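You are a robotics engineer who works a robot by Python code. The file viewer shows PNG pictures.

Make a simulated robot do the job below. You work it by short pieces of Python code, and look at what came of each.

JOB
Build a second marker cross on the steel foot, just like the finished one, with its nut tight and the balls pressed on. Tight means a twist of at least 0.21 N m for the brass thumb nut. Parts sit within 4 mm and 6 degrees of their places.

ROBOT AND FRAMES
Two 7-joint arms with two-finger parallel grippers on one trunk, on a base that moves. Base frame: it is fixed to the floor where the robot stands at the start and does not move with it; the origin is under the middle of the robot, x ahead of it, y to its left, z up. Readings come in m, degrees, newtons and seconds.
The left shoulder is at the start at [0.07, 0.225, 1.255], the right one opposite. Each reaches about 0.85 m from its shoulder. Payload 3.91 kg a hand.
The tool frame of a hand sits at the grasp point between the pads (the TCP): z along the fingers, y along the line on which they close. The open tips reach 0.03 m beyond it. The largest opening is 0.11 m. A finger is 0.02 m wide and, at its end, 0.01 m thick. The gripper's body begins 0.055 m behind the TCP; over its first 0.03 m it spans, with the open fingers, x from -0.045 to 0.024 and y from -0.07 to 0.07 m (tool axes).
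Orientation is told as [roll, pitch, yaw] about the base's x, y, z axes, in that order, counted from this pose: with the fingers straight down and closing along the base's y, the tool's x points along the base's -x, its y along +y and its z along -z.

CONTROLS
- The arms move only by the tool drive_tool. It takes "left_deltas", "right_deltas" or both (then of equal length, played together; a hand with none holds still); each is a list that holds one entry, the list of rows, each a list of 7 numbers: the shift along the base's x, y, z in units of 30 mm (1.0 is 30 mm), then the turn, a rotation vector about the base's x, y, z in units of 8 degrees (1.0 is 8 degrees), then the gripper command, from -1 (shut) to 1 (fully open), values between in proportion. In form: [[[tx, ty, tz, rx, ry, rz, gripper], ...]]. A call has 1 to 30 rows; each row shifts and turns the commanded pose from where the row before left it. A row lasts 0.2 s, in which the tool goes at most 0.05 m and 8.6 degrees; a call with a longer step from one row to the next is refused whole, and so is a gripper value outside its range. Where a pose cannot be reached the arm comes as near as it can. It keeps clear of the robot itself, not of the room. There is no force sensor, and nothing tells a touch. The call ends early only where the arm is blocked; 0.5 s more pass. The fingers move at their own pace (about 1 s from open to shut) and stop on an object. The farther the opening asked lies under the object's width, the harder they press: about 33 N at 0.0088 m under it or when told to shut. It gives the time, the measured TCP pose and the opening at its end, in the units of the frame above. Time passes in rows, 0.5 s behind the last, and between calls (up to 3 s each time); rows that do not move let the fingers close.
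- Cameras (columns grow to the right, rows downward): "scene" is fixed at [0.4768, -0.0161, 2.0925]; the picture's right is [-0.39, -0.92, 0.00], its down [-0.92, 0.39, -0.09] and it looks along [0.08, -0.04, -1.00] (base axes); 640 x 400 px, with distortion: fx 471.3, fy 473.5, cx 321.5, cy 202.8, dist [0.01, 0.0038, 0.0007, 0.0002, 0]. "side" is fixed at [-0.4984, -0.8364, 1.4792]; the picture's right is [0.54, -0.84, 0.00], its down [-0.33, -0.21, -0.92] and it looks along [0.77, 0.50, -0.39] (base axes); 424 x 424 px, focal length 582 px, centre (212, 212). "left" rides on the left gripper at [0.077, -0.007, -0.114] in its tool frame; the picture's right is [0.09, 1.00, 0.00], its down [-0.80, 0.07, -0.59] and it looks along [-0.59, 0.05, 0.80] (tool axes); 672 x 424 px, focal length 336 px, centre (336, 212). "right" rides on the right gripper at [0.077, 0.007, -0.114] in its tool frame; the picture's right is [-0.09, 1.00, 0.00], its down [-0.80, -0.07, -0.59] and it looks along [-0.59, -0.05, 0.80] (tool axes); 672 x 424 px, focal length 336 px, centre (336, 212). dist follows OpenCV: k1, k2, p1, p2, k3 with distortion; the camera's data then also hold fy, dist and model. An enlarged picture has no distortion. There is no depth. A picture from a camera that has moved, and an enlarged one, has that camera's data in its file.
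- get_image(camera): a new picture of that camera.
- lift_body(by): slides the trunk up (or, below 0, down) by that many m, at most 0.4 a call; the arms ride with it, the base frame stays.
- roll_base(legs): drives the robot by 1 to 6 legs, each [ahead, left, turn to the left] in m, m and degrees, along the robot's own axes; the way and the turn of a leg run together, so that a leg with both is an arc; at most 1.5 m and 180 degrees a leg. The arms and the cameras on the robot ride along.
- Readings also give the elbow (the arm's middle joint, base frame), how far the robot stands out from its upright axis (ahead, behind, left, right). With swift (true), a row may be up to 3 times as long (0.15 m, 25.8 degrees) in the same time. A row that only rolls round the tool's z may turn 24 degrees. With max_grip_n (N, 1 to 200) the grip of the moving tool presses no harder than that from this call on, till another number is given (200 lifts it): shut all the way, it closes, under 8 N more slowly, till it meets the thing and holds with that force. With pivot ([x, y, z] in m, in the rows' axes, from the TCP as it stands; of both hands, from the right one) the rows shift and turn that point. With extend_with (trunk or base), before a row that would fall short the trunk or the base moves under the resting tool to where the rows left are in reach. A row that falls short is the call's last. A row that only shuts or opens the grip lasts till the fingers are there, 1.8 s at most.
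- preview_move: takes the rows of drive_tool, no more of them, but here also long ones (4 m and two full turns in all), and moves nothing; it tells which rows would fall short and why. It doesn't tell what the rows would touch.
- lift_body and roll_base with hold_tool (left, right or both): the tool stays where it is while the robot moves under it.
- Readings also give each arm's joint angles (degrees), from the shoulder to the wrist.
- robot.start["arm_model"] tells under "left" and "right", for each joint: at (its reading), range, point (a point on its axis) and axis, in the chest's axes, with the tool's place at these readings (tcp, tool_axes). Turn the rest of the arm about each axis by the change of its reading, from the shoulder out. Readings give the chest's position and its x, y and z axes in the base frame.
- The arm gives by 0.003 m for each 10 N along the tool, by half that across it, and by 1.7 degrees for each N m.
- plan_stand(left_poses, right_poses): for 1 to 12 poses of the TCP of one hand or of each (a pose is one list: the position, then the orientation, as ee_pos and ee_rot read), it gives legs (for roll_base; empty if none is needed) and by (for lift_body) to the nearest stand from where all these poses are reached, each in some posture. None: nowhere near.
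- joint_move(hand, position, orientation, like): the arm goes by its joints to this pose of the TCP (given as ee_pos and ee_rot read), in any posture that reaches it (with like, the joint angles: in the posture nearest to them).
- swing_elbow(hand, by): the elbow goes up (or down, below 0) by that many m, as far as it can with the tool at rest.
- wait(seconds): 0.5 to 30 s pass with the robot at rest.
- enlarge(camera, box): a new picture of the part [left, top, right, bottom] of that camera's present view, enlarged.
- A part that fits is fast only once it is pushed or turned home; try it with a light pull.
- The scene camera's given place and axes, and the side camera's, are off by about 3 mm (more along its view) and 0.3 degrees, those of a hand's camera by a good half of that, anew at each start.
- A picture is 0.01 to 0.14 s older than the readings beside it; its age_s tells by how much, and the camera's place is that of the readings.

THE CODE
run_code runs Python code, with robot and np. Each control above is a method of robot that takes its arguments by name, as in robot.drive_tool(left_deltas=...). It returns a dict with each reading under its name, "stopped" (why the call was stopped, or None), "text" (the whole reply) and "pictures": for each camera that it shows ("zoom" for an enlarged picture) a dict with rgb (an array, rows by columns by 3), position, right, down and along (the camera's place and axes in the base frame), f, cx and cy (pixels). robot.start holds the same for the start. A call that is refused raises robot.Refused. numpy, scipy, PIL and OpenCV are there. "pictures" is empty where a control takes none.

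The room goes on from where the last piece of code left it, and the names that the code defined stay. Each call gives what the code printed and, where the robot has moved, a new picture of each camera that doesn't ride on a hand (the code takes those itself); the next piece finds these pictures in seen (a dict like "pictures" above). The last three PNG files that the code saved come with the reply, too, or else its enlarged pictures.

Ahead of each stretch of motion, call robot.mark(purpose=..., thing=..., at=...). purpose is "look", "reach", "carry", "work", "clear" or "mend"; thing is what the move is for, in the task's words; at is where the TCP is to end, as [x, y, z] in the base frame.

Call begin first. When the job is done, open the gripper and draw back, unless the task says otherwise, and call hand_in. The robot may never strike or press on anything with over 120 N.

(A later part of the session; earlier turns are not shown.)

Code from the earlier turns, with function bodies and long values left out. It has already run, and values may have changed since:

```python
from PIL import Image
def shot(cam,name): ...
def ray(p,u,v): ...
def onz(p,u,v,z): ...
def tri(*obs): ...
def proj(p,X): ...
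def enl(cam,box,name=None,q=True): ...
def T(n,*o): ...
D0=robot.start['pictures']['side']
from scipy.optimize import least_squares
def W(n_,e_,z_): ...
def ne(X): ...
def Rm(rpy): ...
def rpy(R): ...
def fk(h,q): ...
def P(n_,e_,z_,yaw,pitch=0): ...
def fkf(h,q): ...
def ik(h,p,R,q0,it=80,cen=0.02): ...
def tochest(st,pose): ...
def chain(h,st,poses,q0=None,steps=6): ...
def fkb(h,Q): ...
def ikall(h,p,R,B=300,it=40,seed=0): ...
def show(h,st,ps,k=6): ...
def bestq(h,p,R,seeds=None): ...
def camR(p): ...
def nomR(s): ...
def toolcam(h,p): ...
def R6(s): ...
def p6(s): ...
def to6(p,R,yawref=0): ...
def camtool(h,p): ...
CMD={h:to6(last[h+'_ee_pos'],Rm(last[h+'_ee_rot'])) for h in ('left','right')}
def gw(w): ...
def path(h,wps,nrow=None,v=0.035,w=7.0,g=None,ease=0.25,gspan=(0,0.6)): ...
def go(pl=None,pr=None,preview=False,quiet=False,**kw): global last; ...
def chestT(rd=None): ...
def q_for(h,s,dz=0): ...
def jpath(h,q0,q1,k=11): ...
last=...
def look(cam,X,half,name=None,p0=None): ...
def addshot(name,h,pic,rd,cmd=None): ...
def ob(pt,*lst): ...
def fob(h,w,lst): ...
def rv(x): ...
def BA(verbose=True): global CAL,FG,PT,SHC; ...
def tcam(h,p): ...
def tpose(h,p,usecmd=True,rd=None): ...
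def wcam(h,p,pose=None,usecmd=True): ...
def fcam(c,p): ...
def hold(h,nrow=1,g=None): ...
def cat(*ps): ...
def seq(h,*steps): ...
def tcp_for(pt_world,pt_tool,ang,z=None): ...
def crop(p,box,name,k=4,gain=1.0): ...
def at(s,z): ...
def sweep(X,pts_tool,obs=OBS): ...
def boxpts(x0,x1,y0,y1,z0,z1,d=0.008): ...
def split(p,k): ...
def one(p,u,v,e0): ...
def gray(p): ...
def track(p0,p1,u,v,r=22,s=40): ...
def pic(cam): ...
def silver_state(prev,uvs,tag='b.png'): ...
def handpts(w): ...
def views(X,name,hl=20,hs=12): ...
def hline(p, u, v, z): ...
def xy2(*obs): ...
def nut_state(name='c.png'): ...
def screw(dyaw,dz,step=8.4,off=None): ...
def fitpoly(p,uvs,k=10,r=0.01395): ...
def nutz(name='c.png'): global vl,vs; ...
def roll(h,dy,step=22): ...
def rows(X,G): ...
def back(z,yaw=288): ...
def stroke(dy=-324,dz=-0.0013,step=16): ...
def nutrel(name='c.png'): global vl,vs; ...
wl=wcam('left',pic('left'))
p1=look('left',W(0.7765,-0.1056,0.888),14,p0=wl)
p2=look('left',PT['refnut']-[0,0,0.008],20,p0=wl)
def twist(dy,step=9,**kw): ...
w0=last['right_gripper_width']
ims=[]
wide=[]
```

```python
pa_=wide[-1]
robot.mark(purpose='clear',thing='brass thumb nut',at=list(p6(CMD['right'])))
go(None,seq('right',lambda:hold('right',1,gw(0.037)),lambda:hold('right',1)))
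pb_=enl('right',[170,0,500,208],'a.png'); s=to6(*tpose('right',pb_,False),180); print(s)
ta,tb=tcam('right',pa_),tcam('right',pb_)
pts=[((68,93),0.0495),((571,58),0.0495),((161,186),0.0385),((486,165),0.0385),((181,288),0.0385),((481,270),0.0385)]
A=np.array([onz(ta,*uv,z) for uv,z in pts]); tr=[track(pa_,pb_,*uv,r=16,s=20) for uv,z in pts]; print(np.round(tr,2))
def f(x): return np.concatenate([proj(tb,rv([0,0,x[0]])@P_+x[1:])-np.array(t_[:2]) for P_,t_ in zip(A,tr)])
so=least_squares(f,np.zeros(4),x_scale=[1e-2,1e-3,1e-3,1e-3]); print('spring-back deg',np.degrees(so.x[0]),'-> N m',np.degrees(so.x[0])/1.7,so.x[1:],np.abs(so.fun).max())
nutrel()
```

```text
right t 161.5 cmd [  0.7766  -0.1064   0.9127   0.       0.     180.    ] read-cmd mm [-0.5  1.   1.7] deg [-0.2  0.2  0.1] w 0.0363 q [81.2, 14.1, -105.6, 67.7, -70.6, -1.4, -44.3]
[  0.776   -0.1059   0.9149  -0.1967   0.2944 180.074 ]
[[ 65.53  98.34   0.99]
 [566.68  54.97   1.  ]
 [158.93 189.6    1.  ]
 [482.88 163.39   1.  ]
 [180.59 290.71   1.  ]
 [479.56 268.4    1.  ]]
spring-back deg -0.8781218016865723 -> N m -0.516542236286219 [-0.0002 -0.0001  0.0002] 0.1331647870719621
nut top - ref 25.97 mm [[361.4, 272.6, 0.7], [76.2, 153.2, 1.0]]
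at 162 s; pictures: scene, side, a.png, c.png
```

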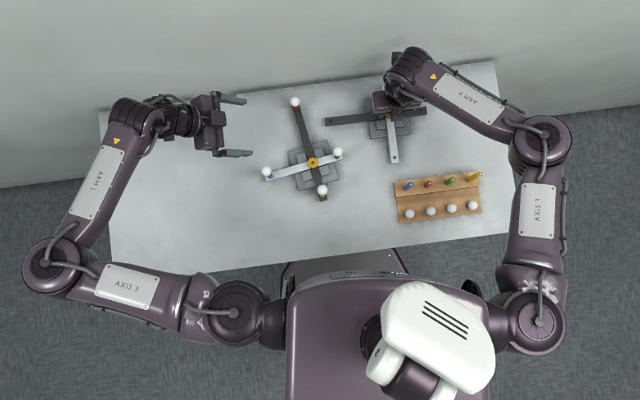

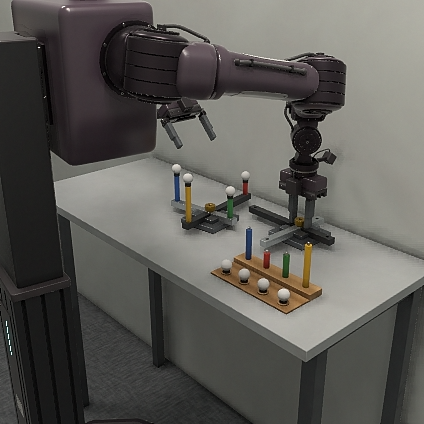

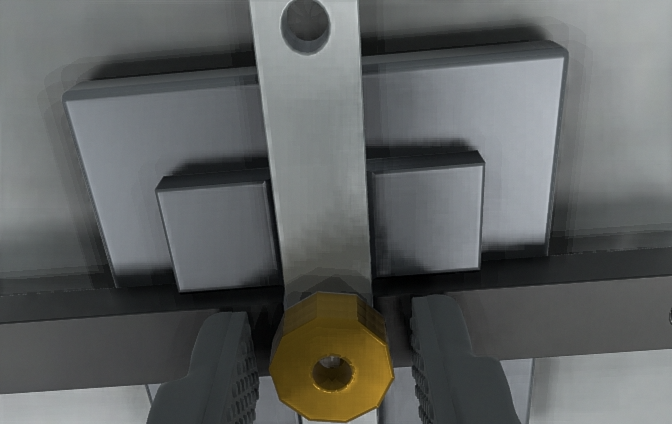

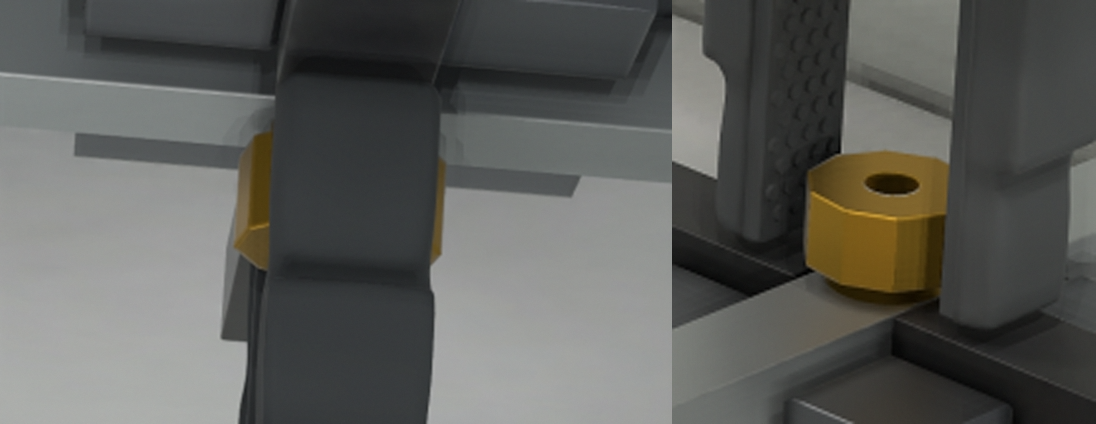

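```python
sol=BA(2)
for k in ('pinB','pinR','pinG','pinY','ball1','ball2','ball3','ball4'): print(k,ne(PT[k]))
OBS={k:ne(PT[k]) for k in ('refB','refG','refR','refY','pinB','pinR','pinG')}
pY=ne(PT['pinY'])
tg=np.r_[pY[:2],0.9225,0,0,180]
pr=path('right',[[0.772,-0.113,0.945,0,0,180],[0.70,-0.235,0.955,0,0,180],[0.63,-0.287,0.935,0,0,180],tg],nrow=14,ease=0.3,g=gw(0.034))
pr=seq('right',lambda:pr,lambda:hold('right',1))
sweep(pr[0],handpts(0.034)); go(None,pr,preview=True)
robot.mark(purpose='reach',thing='yellow post',at=list(p6(tg)))
go(None,pr); R40=shot('right','a.png'); zr40=enl('right',[278,100,390,171],'b.png'); print(to6(*tpose('right',R40),180))
zd14=enl('side',[280,205,320,245],'c.png')
```

```text
rms 0.40130918176554725 finger 0.40823823513305235 [0.0006 0.029  0.0096]
scene [ 0.4  1.6 -2. ] [-0.09  0.03 -0.12] sd [2.2 2.2 1.3] [0.1  0.09 0.04]
side [-1.6  1.   3.4] [-0.12  0.05  0.21] sd [1.6 2.1 1.8] [0.08 0.06 0.09]
left [-2.9  0.6  2.3] [-0.04  0.05 -0.06] sd [0.3 0.3 0.9] [0.08 0.08 0.06]
right [1.3 0.9 0.4] [0.05 0.08 0.17] sd [0.3 0.2 0.9] [0.08 0.06 0.05]
pinB [ 0.5799 -0.1235  0.9434]
pinR [ 0.5801 -0.1784  0.9067]
pinG [ 0.5806 -0.2335  0.9237]
pinY [ 0.5807 -0.2885  0.9664]
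ball1 [ 0.5119 -0.1241  0.8743]
ball2 [ 0.512  -0.1789  0.8737]
ball3 [ 0.5125 -0.234   0.874 ]
ball4 [ 0.5126 -0.2891  0.874 ]
clear {'refB': 0.258, 'refG': 0.084, 'refR': 0.162, 'refY': 0.182, 'pinB': 0.089, 'pinR': 0.065, 'pinG': 0.009, 'pinY': 0.001} n max 0.877
right_deltas 15 max step 0.03842563818108377 0.0
every row is in reach
right t 164.8 cmd [  0.5807  -0.2885   0.9225   0.       0.     180.    ] read-cmd mm [ 1.  -0.5  1.3] deg [0.2 0.1 0.1] w 0.0345 q [82.0, 66.1, -109.7, 115.7, -66.5, -14.2, -51.7]
[  0.5809  -0.2888   0.9236   0.1236   0.1024 180.0527]
at 165 s; pictures: scene, side, a.png, b.png, c.png
```

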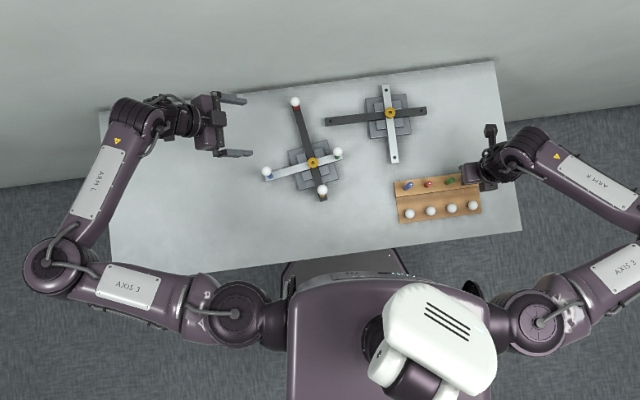

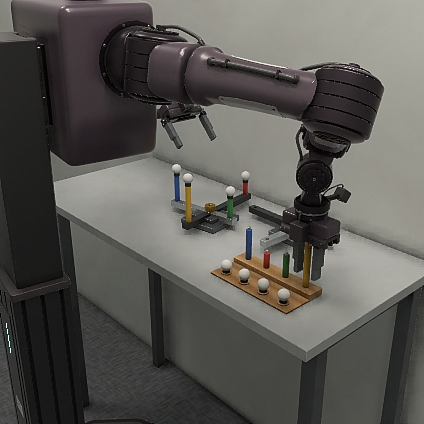

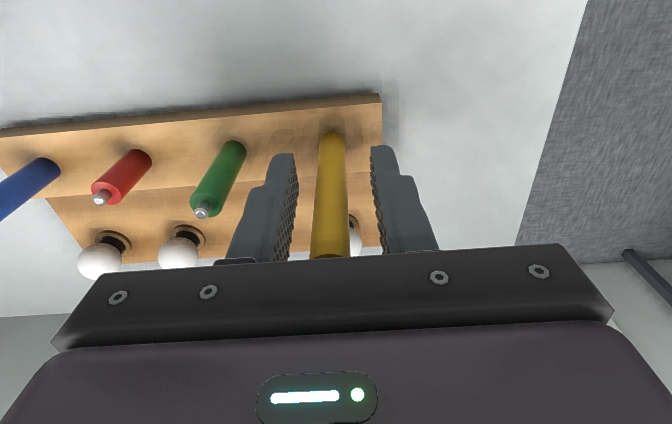

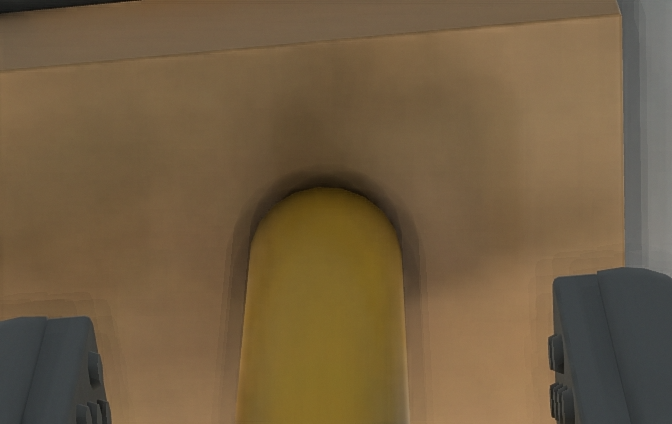

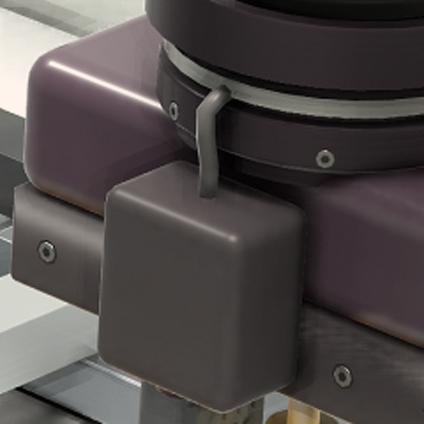

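```python
tc=tcam('right',zr40); zb=0.9236-0.8655
e1,e2,e3=[onz(tc,*uv,zb) for uv in [(250,254),(402,254),(324,186)]]; print(e1,e2,e3)
assert abs(e1[1]+e2[1])/2<0.001
go(None,seq('right',lambda:hold('right',1,-1),lambda:hold('right',1))); zr41=enl('right',[278,100,390,171])
robot.mark(purpose='carry',thing='yellow post',at=list(W(0.7752,-0.191,0.955)))
go(None,path('right',[at(CMD['right'],0.9525)],nrow=6)); R42=shot('right','a.png'); zr42=enl('right',[278,100,390,171],'b.png')
zd15=look('side',W(0.5807,-0.2885,0.888),20,'c.png',p0=fcam('side',D0))
```

```text
[ 0.0005 -0.0077  0.0581] [-0.0008  0.0063  0.0581] [ 0.0064 -0.0002  0.0581]
right t 165.8 cmd [  0.5807  -0.2885   0.9225   0.       0.     180.    ] read-cmd mm [ 1.1 -0.2  0.8] deg [0.1 0.2 0.1] w 0.0132 q [81.9, 65.9, -109.7, 115.5, -66.5, -14.2, -51.6]
right t 167.5 cmd [  0.5807  -0.2885   0.9525   0.       0.     180.    ] read-cmd mm [-0.3 -1.2  2.1] deg [0.2 0.2 0.1] w 0.0132 q [85.1, 67.9, -107.2, 119.0, -71.6, -11.9, -49.4]
at 167 s; pictures: scene, side, a.png, b.png, c.png
```

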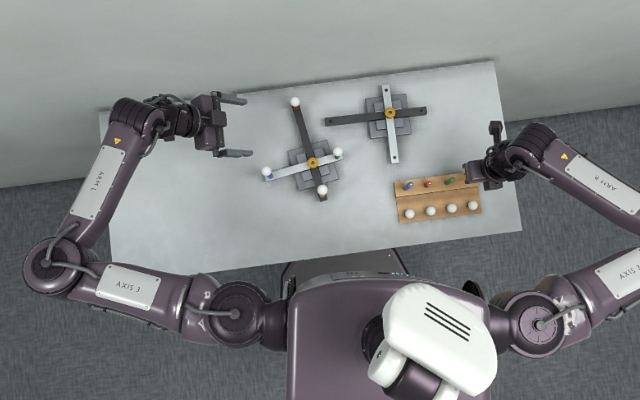

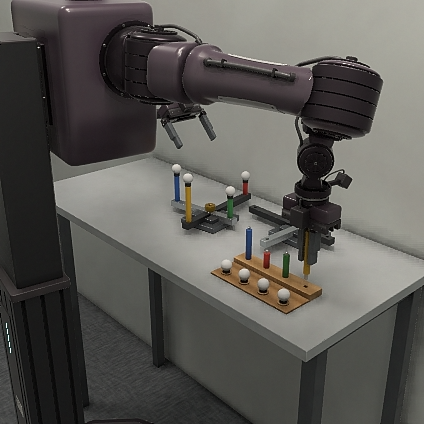

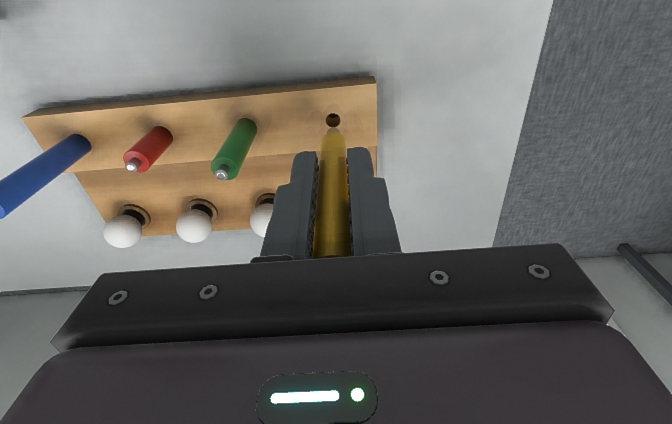

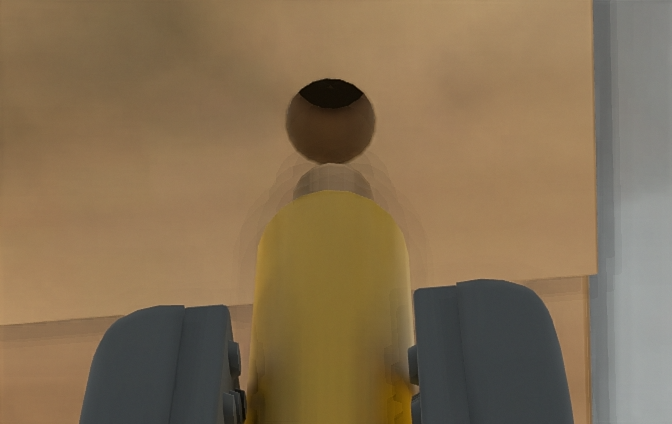

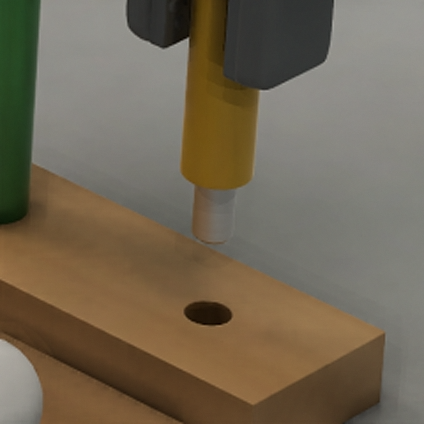

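```python
tc=tcam('right',zr42)
print([onz(tc,*uv,z) for uv,z in [((331,190),0.058),((258,258),0.058),((409,258),0.058),((332,163),0.071),((294,195),0.071),((372,195),0.071)]])
zs10=enl('scene',[305,78,445,166],'a.png')
sc=fcam('scene',zs10)
def darkc(p,u,v,r,thr=None):
    g=gray(p); u0,v0=int(u),int(v); w=g[v0-r:v0+r+1,u0-r:u0+r+1]; edge=np.median(np.r_[w[0],w[-1],w[:,0],w[:,-1]]); m=np.clip(edge-w,0,None); m=m>0.3*m.max()
    yy,xx=np.nonzero(m); return u0-r+xx.mean(),v0-r+yy.mean()
HO={'Y':W(0.7752,-0.191,0.8815),'R':W(0.7778,0.0495,0.8815),'B':W(0.6616,-0.105,0.8815),'G':W(0.8415,-0.107,0.8815)}
for k,X in HO.items():
    u,v=proj(sc,X); uv=darkc(zs10,u,v,11); print(k,np.round(uv,1),ne(onz(sc,*uv,0.8815)))
```

```text
[array([0.006 , 0.0004, 0.058 ]), array([ 0.   , -0.007,  0.058]), array([-0.0012,  0.0069,  0.058 ]), array([0.0033, 0.0002, 0.071 ]), array([ 0.0004, -0.0038,  0.071 ]), array([-0.0003,  0.0037,  0.071 ])]
Y [528.6 146.5] [ 0.7749 -0.1907  0.8815]
R [118.5 193. ] [0.7777 0.0491 0.8815]
B [408.4 357.3] [ 0.6611 -0.1041  0.8815]
G [370.1  54.2] [ 0.841  -0.107   0.8815]
at 167 s; pictures: a.png
```

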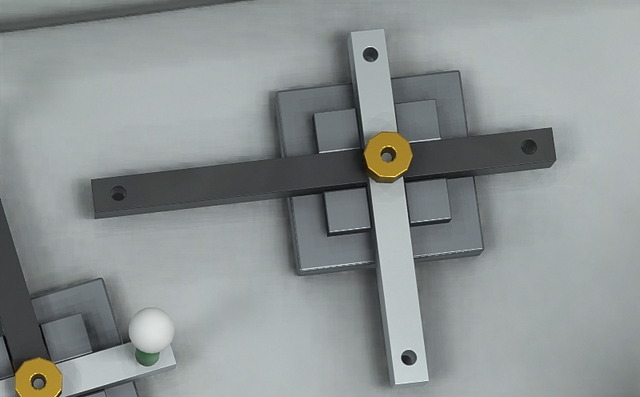

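```python
tg=np.array([0.7764,-0.1914,0.956,0,0,180])
pr=seq('right',lambda:path('right',[[0.62,-0.27,0.968,0,0,180],[0.74,-0.205,0.968,0,0,180],tg],nrow=11,ease=0.4),lambda:hold('right',2))
go(None,pr); R43=shot('right','a.png'); zr43=enl('right',[278,100,390,171],'b.png'); pose=tpose('right',R43); print(to6(*pose,180))
vl,vs=views(HO['Y']+[0,0,0.008],'c.png',24,14)
```

```text
right t 170.1 cmd [  0.7764  -0.1914   0.956    0.       0.     180.    ] read-cmd mm [-0.9  1.8  0. ] deg [-0.   0.   0.2] w 0.0132 q [87.4, 26.7, -107.4, 75.7, -71.3, 2.1, -49.1]
[  0.7756  -0.19     0.9565  -0.0049  -0.0034 180.1065]
at 170 s; pictures: scene, side, a.png, b.png, c.png
```

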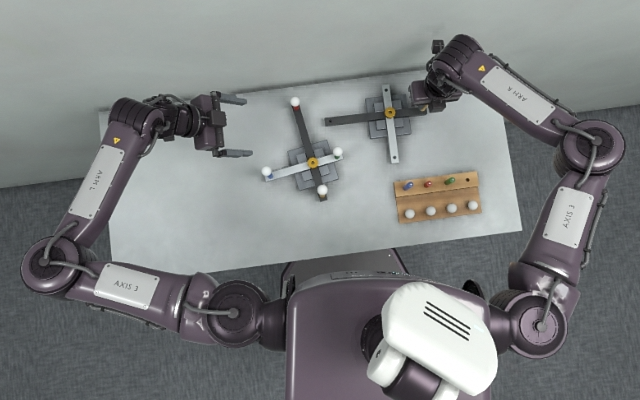

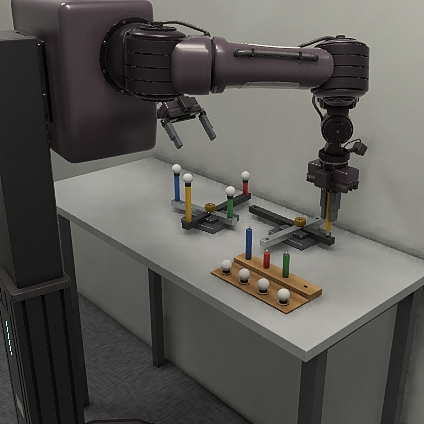

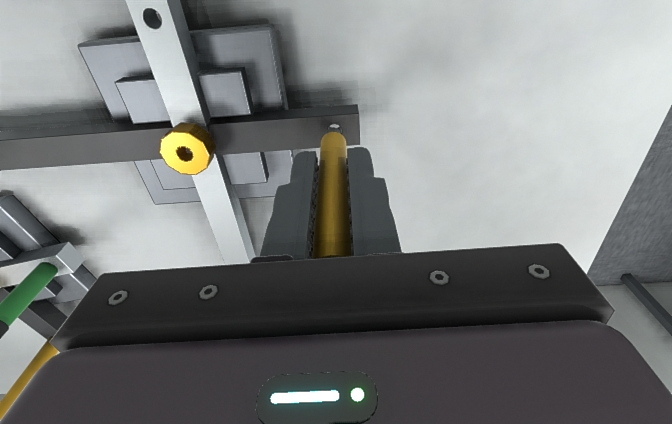

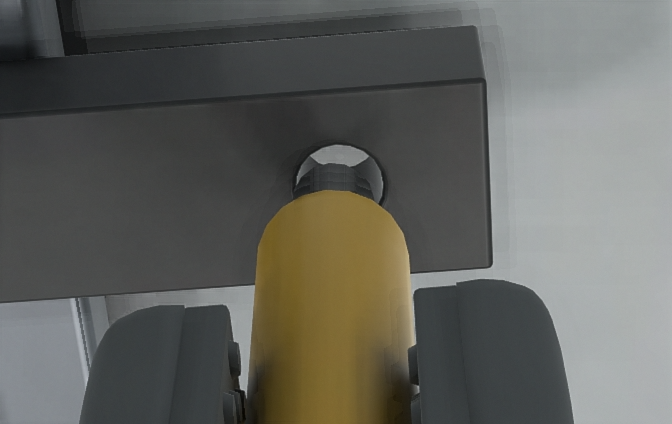

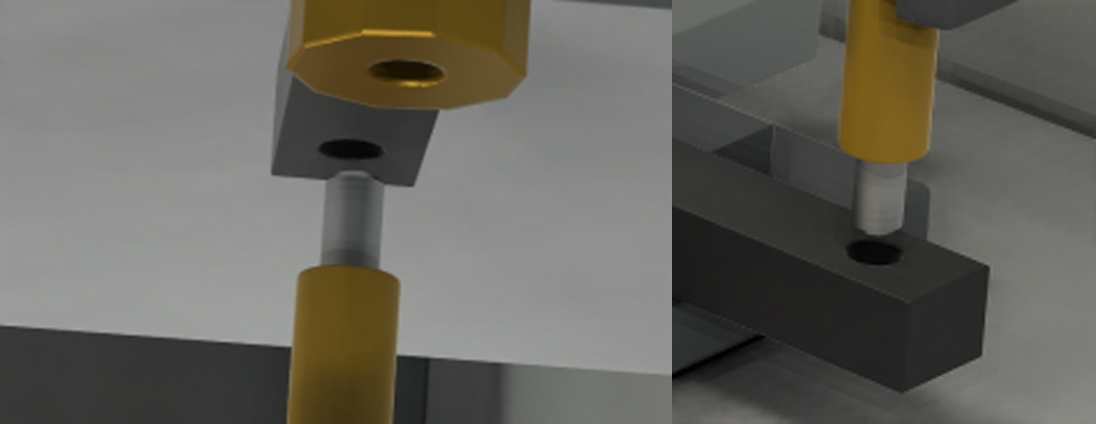

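```python
def off_left(vl,peg,hole,e0):
    a_,b_=ne(one(vl,*peg,e0)),ne(one(vl,*hole,e0)); print('left: hole-peg n %.2f mm, gap %.1f mm'%((b_[0]-a_[0])*1000,(a_[2]-b_[2])*1000),b_)
def off_side(vs,peg,hole,X):
    m1,c1=hline(vs,*peg,0); m2,c2=hline(vs,*hole,0); x=ne(X)[:2]
    print('side: hole-peg along',m1.round(2),'%.2f mm'%(((c2-m2@x)-(c1-m1@x))*1000))
def off_right(p,peg,zp,hole,zh,pose):
    tc=tcam('right',p); a_=onz(tc,*peg,zp); wc=wcam('right',p,pose=pose); b_=onz(wc,*hole,zh); a_=pose[0]+pose[1]@a_
    print('right: hole-peg',(ne(b_-a_)*1000).round(2))
off_left(vl,(354.5,184),(350,149),-0.1905); off_side(vs,(207,222),(202,252),HO['Y']); off_right(zr43,(333,199),0.071,(338.5,188.5),0.8815,pose)
print(ne(one(vl,349,282,-0.1905)),ne(one(vl,340.5,420,-0.1905)))
```

```text
left: hole-peg n -0.89 mm, gap 4.8 mm [ 0.7762 -0.1905  0.881 ]
side: hole-peg along [-0.59  0.81] 0.38 mm
right: hole-peg [-0.65 -0.48 -3.99]
[ 0.7772 -0.1905  0.8994] [ 0.7772 -0.1905  0.9184]
at 170 s; pictures: none, as the robot has not moved
```

```python
def nudge(dn,de,dz,h='right',n=2,**kw):
    p=seq(h,lambda:path(h,[CMD[h]+np.r_[dn,de,dz,0,0,0]/1000],nrow=n),lambda:hold(h,1))
    return go(*( (None,p) if h=='right' else (p,None)),**kw)
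def fixedview(cam,ref):
    # same enlargement box as picture ref
    return enl(cam,ref['box'])
_enl0=enl
def enl(cam,box,name=None,q=True):
    p=_enl0(cam,box,name,q); p['box']=list(box); return p
nudge(-0.85,-0.4,-3)
zr44=enl('right',[278,100,390,171],'b.png'); vl,vs=views(HO['Y']+[0,0,0.008],'c.png',24,14)
```

```text
right t 170.8 cmd [  0.7755  -0.1918   0.953    0.       0.     180.    ] read-cmd mm [-0.4  0.7  1.9] deg [-0.   0.   0.2] w 0.0132 q [87.2, 26.9, -107.5, 75.7, -71.0, 1.9, -49.2]
at 171 s; pictures: scene, side, b.png, c.png
```

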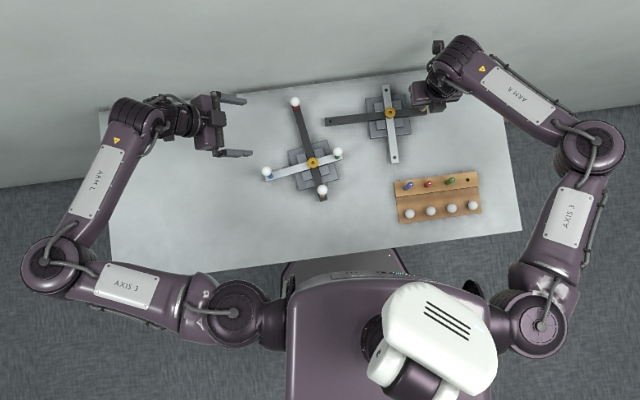

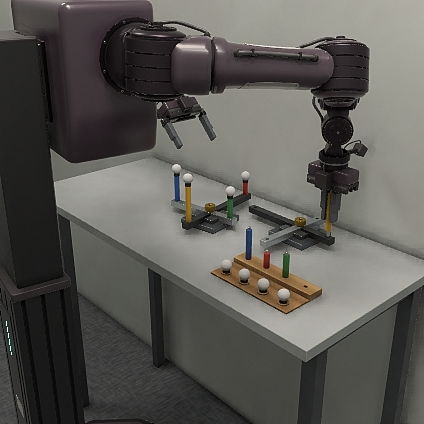

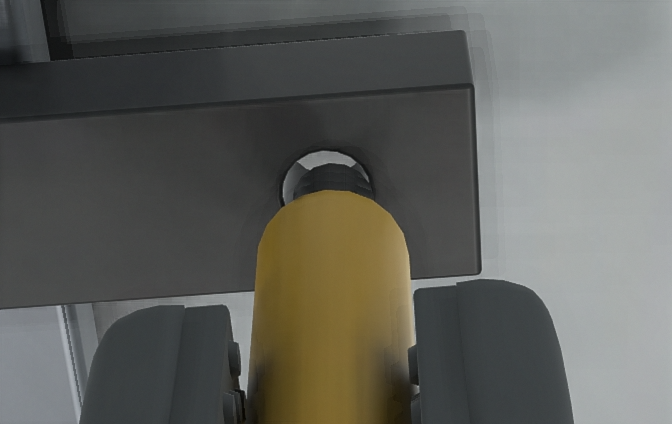

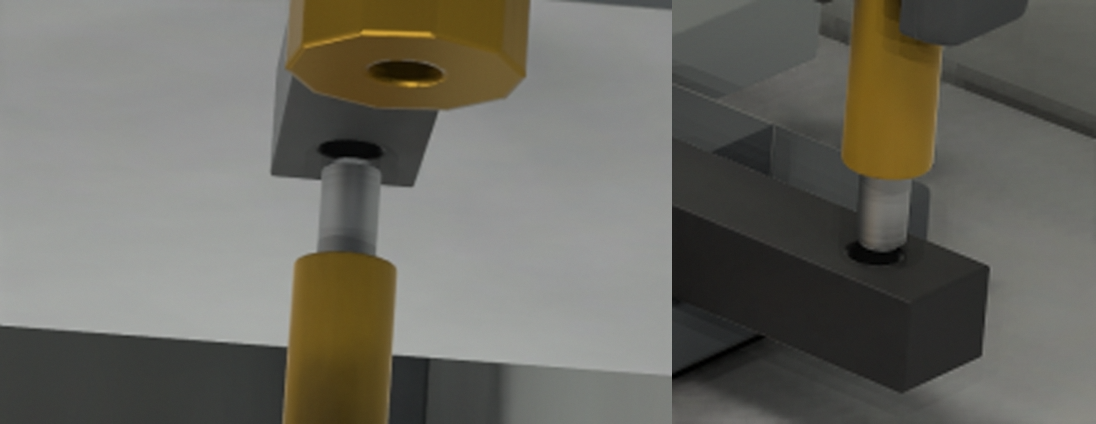

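```python
off_left(vl,(351,172),(350.5,150),-0.1905); off_side(vs,(211,238),(202,252),HO['Y']); off_right(zr44,(333,199),0.071,(327,195),0.8815,tpose('right',zr44))
nudge(-0.3,0.65,-1.5)
zr45=enl('right',[278,100,390,171],'b.png'); vl,vs=views(HO['Y']+[0,0,0.008],'c.png',24,14)
```

```text
left: hole-peg n -0.25 mm, gap 3.0 mm [ 0.7763 -0.1905  0.8811]
side: hole-peg along [-0.59  0.81] 1.19 mm
right: hole-peg [-0.37  0.63 -1.97]
right t 171.5 cmd [  0.7752  -0.1911   0.9515   0.       0.     180.    ] read-cmd mm [0.1 0.4 0.7] deg [-0.   0.   0.2] w 0.0132 q [86.9, 26.7, -107.5, 75.5, -70.8, 1.8, -49.2]
at 172 s; pictures: scene, side, b.png, c.png
```

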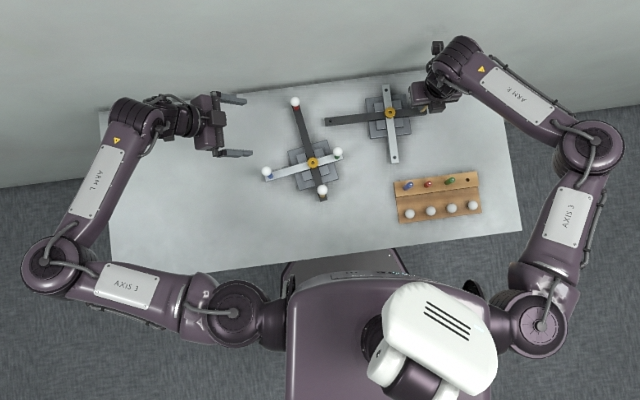

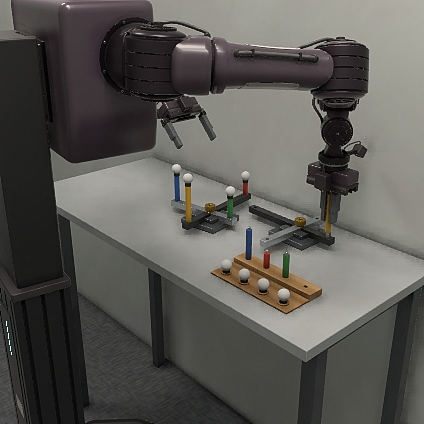

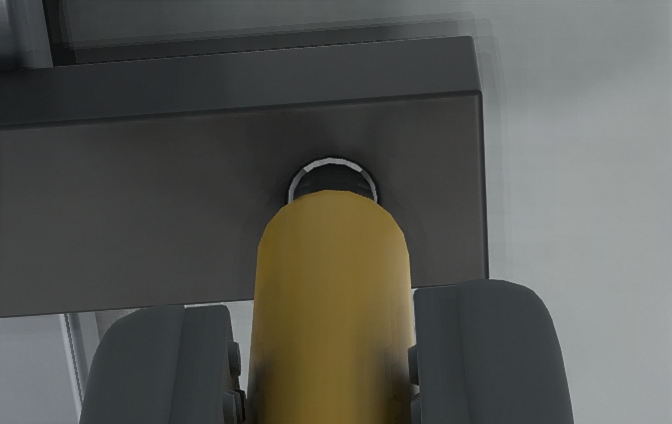

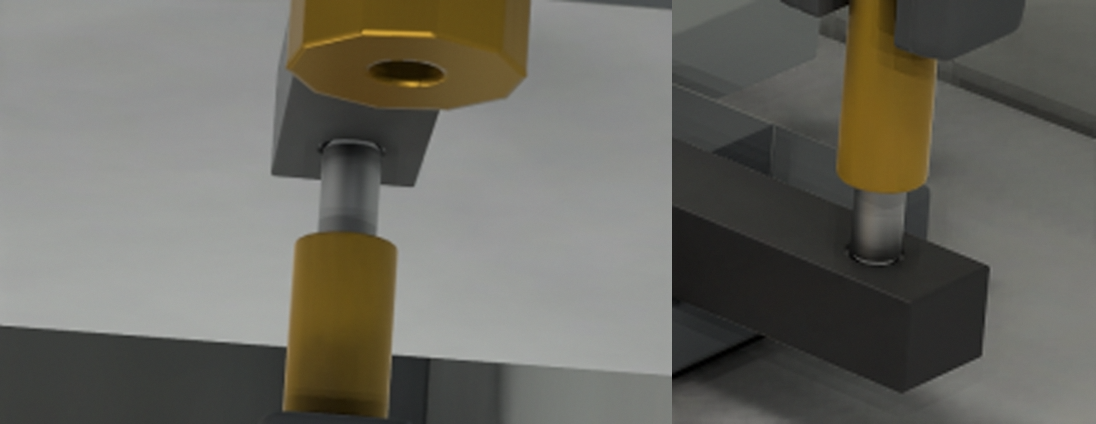

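```python
robot.mark(purpose='work',thing='yellow post',at=list(p6(CMD['right']-[0,0,0.016,0,0,0])))
vl_a=vl
nudge(0,0,-14,n=7)
zr46=enl('right',[278,100,390,171],'b.png'); vl,vs=views(HO['Y']+[0,0,0.008],'c.png',24,14)
print(to6(*tpose('right',zr46,False),180))
```

```text
right t 173.2 cmd [  0.7752  -0.1911   0.9375   0.       0.     180.    ] read-cmd mm [-0.9  0.8  1.2] deg [-0.1  0.  -0.1] w 0.0132 q [85.5, 26.0, -108.0, 74.1, -69.5, 1.3, -49.8]
[  0.7742  -0.1904   0.9386  -0.0786   0.0381 179.9212]
at 173 s; pictures: scene, side, b.png, c.png
```

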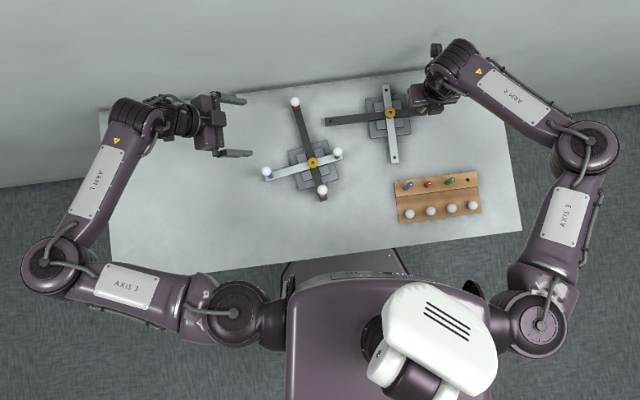

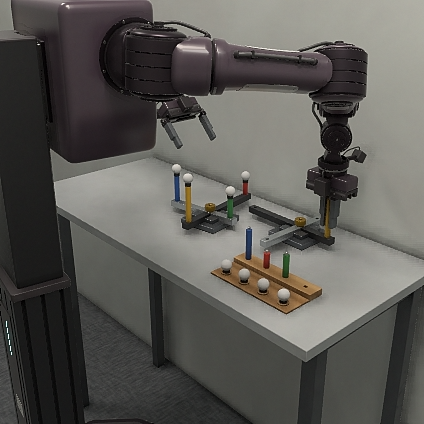

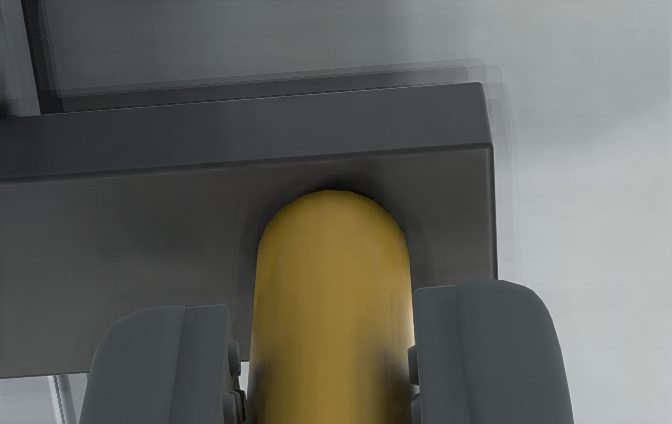

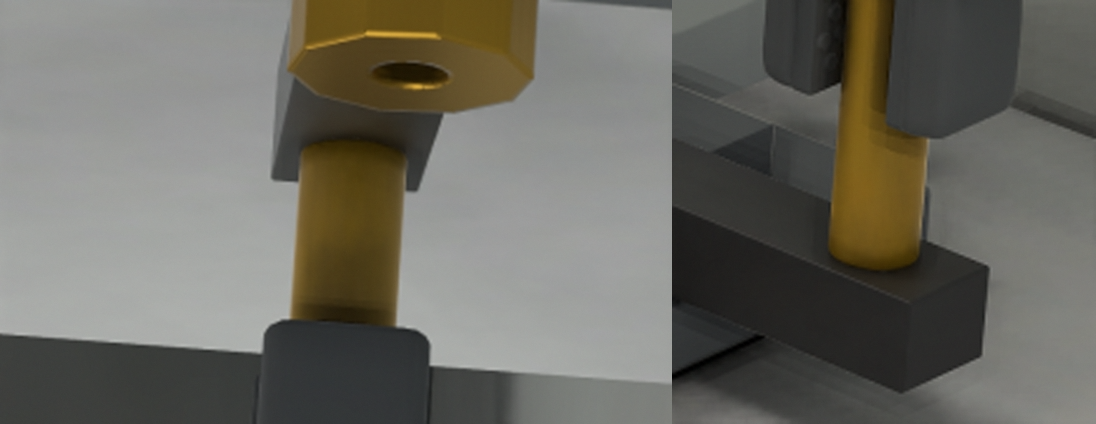

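```python
def two(X,hl=24,hs=14):
    return look('left',X,hl,p0=wcam('left',pic('left'))),look('side',X,hs,p0=fcam('side',D0))
l0,s0=two(HO['Y']+[0,0,0.008])
nudge(0,0,-4.2,n=3); l1,s1=enl('left',l0['box']),enl('side',s0['box']); print(to6(*tpose('right',pic('right'),False),180))
nudge(0,0,6.0,n=3); l2,s2=enl('left',l0['box']),enl('side',s0['box']); print(to6(*tpose('right',pic('right'),False),180))
for s_ in (s1,s2): print('shoulder',np.round(track(s0,s_,202,262,r=20),2),'finger',np.round(track(s0,s_,262,132,r=20),2),'bar',np.round(track(s0,s_,314,268,r=20),2))
Image.fromarray(np.hstack([s0['rgb'],s1['rgb'],s2['rgb']])).save('a.png')
```

```text
right t 174.1 cmd [  0.7752  -0.1911   0.9333   0.       0.     180.    ] read-cmd mm [-1.1  0.8  5.3] deg [-0.1 -0.1 -0.1] w 0.0132 q [85.4, 26.0, -108.1, 73.9, -69.4, 1.2, -49.9]
[  0.7741  -0.1902   0.939   -0.0976  -0.099  179.9536]
right t 175.2 cmd [  0.7752  -0.1911   0.9393   0.       0.     180.    ] read-cmd mm [-0.3 -0.3  1.2] deg [ 0.  -0.1  0.1] w 0.0132 q [85.6, 26.2, -107.9, 74.4, -69.7, 1.3, -49.7]
[  0.7746  -0.1909   0.9407  -0.0507  -0.0308 180.0632]
shoulder [202.2  262.76   1.  ] finger [261.63 132.96   1.  ] bar [314.12 268.94   1.  ]
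shoulder [201.31 260.15   0.97] finger [261.76 127.51   1.  ] bar [313.97 267.93   1.  ]
at 175 s; pictures: scene, side, a.png
```

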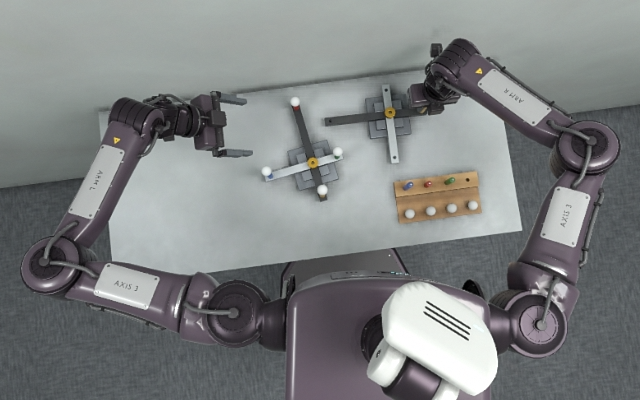

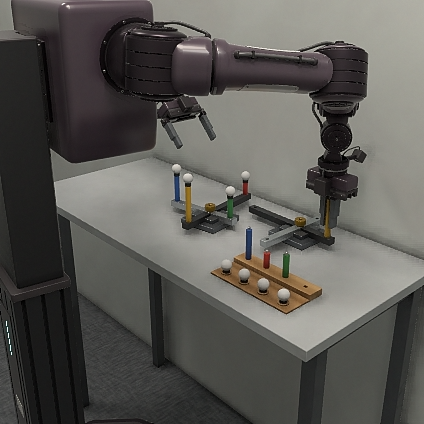

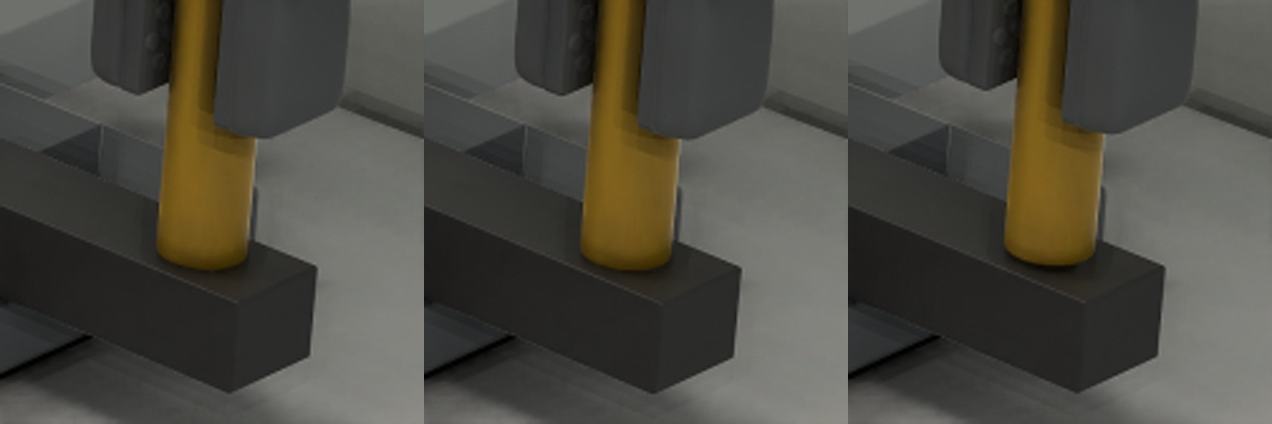

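```python
nudge(0,0,2.0,n=2); l3,s3=enl('left',l0['box']),enl('side',s0['box']); print(to6(*tpose('right',pic('right'),False),180))
print('finger',np.round(track(s0,s3,262,132,r=20),2),'bar',np.round(track(s0,s3,314,268,r=20),2))
Image.fromarray(np.hstack([l3['rgb'],s3['rgb']])).save('a.png')
```

```text
right t 175.8 cmd [  0.7752  -0.1911   0.9413   0.       0.     180.    ] read-cmd mm [-0.6  0.5  0.2] deg [-0.  0.  0.] w 0.0132 q [85.8, 26.3, -107.8, 74.6, -69.9, 1.3, -49.6]
[  0.7743  -0.1906   0.9423  -0.0025   0.0822 180.0172]
finger [262.57 117.34   0.99] bar [313.98 267.93   1.  ]
at 176 s; pictures: scene, side, a.png
```

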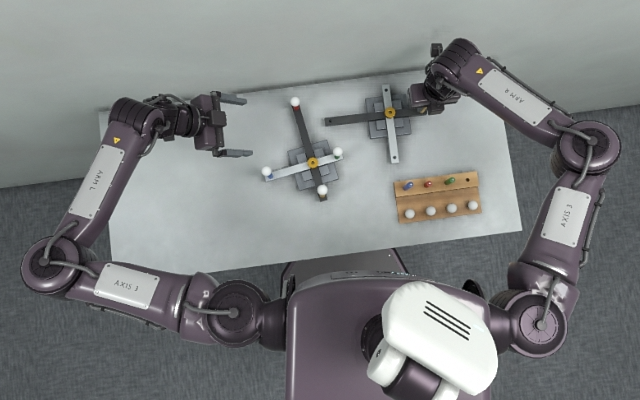

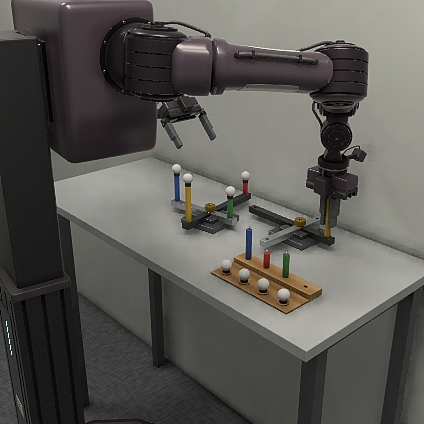

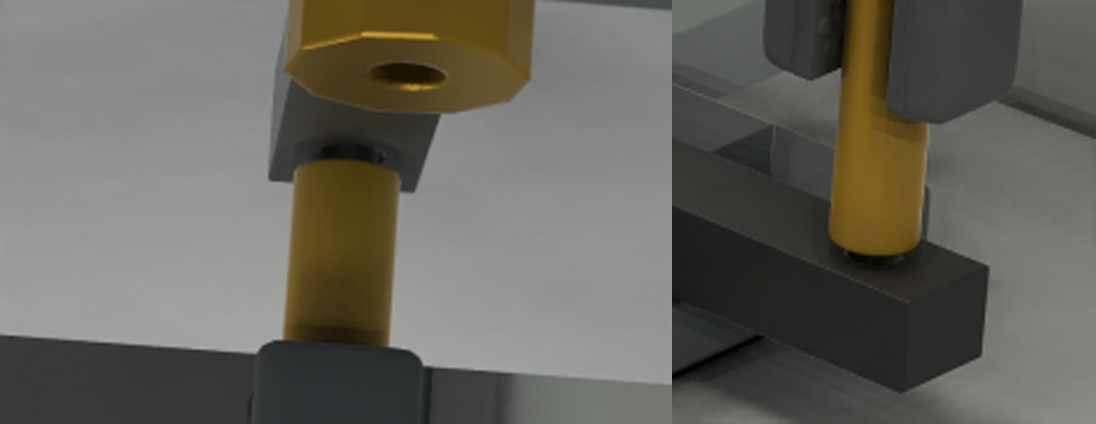

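```python
robot.mark(purpose='mend',thing='yellow post',at=list(p6(CMD['right']+[0,0,0.013,0,0,0])))
nudge(0,0,12.7,n=4)
zr47=enl('right',[278,100,390,171],'b.png'); vl,vs=views(HO['Y']+[0,0,0.008],'c.png',24,14)
```

```text
right t 177.1 cmd [  0.7752  -0.1911   0.954    0.       0.     180.    ] read-cmd mm [0.7 2.5 0.6] deg [-0.  0.  0.] w 0.0132 q [87.0, 26.7, -107.1, 75.6, -71.2, 1.7, -49.2]
at 177 s; pictures: scene, side, b.png, c.png
```

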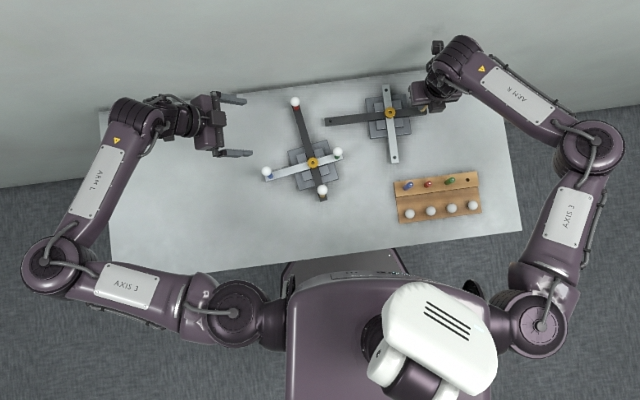

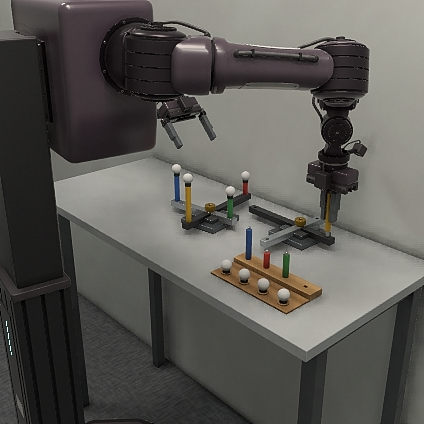

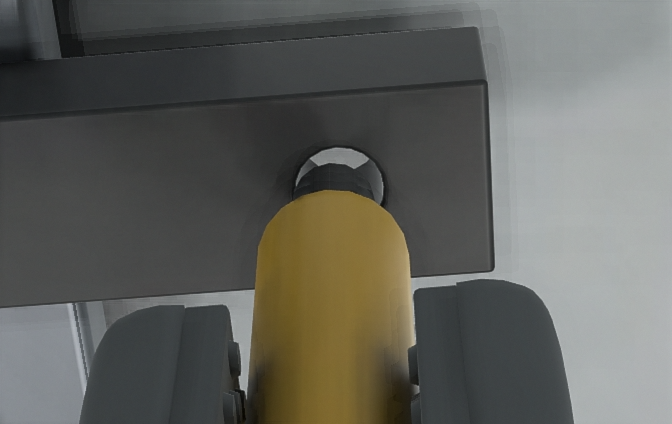

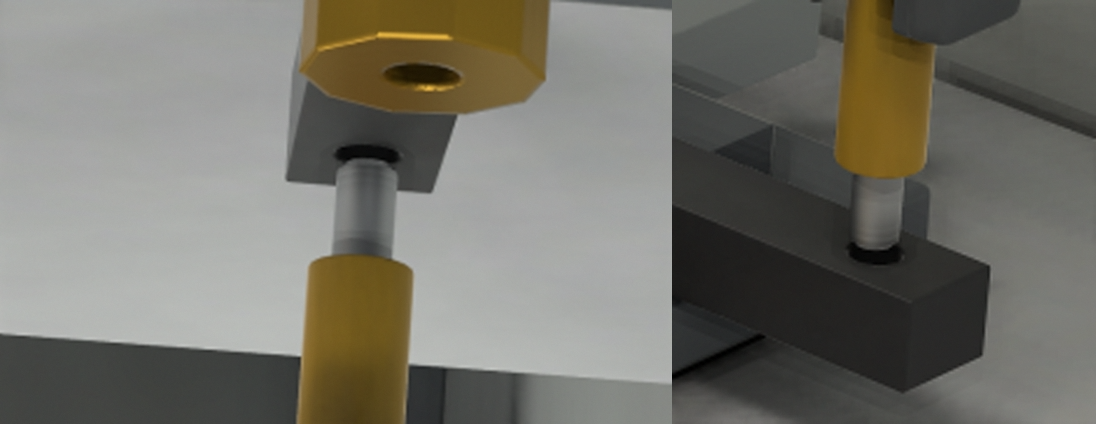

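```python
def hole_px(p,ref,uv_corner,uv_hole):
    u,v,c_=track(ref,p,*uv_corner,r=25,s=60); return uv_hole[0]+u-uv_corner[0],uv_hole[1]+v-uv_corner[1]
nudge(0,-0.1,-1.7)
zr48=enl('right',[278,100,390,171],'b.png'); print(hole_px(zr48,zr45,(483,94),(333,201))); vl,vs=views(HO['Y']+[0,0,0.008],'c.png',24,14)
```

```text
right t 177.9 cmd [  0.7752  -0.1912   0.9523   0.       0.     180.    ] read-cmd mm [0.5 1.  0.9] deg [-0.1  0.1  0.1] w 0.0132 q [86.8, 26.7, -107.2, 75.4, -71.1, 1.7, -49.3]
(np.float64(335.7463807761669), np.float64(195.99980196713295))
at 178 s; pictures: scene, side, b.png, c.png
```

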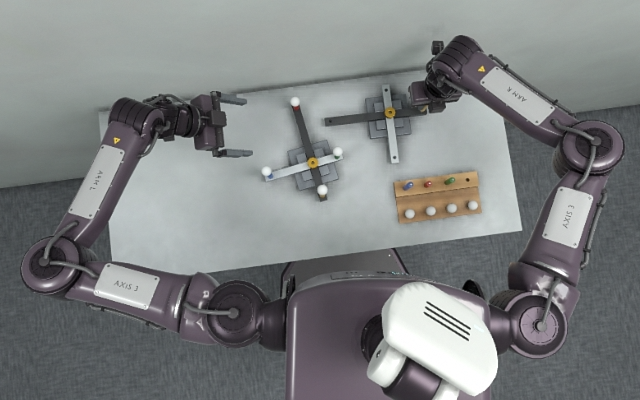

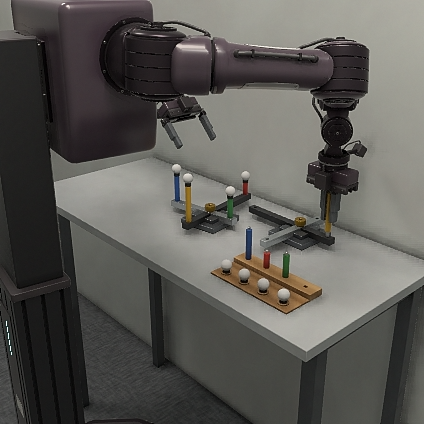

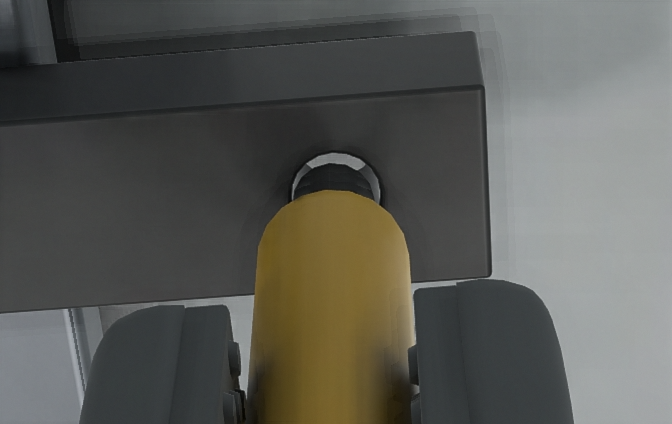

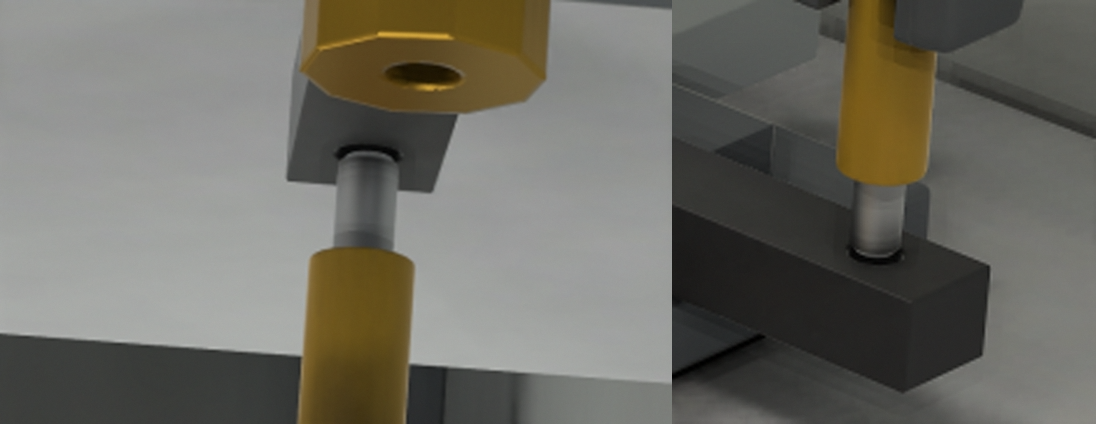

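```python
robot.mark(purpose='work',thing='yellow post',at=list(p6(at(CMD['right'],0.9385))))
t0=CMD['right']+[0,-0.00015,0,0,0,0]
go(None,seq('right',lambda:path('right',[at(t0,0.9385)],nrow=6),lambda:path('right',[at(t0,0.9305)],nrow=4),lambda:hold('right',2)))
s1=enl('side',s0['box']); zr49=enl('right',[278,100,390,171]); print(to6(*tpose('right',zr49,False),180))
go(None,seq('right',lambda:path('right',[at(t0,0.9405)],nrow=4),lambda:hold('right',1))); s2=enl('side',s0['box']); print(to6(*tpose('right',pic('right'),False),180))
for s_ in (s1,s2): print('finger',np.round(track(s0,s_,262,132,r=20),2),'bar',np.round(track(s0,s_,314,268,r=20),2))
Image.fromarray(np.hstack([s0['rgb'],s1['rgb'],s2['rgb']])).save('a.png')
```

```text
right t 180.4 cmd [  0.7752  -0.1914   0.9305   0.       0.     180.    ] read-cmd mm [-0.1  0.5  7.7] deg [-0.1 -0.1 -0. ] w 0.0132 q [85.2, 25.7, -107.8, 73.3, -69.6, 1.3, -50.3]
[  0.7752  -0.1904   0.9395  -0.0891  -0.0352 179.9662]
right t 181.6 cmd [  0.7752  -0.1914   0.9405   0.       0.     180.    ] read-cmd mm [0.1 0.3 0.5] deg [-0.   0.   0.1] w 0.0132 q [85.5, 26.2, -107.5, 74.2, -70.0, 1.2, -49.9]
[  0.7755  -0.1906   0.9421  -0.0034   0.0569 180.0522]
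finger [262.84 132.44   1.  ] bar [314.44 268.89   1.  ]
finger [266.68 118.84   1.  ] bar [315.99 266.95   1.  ]
at 182 s; pictures: scene, side, a.png
```

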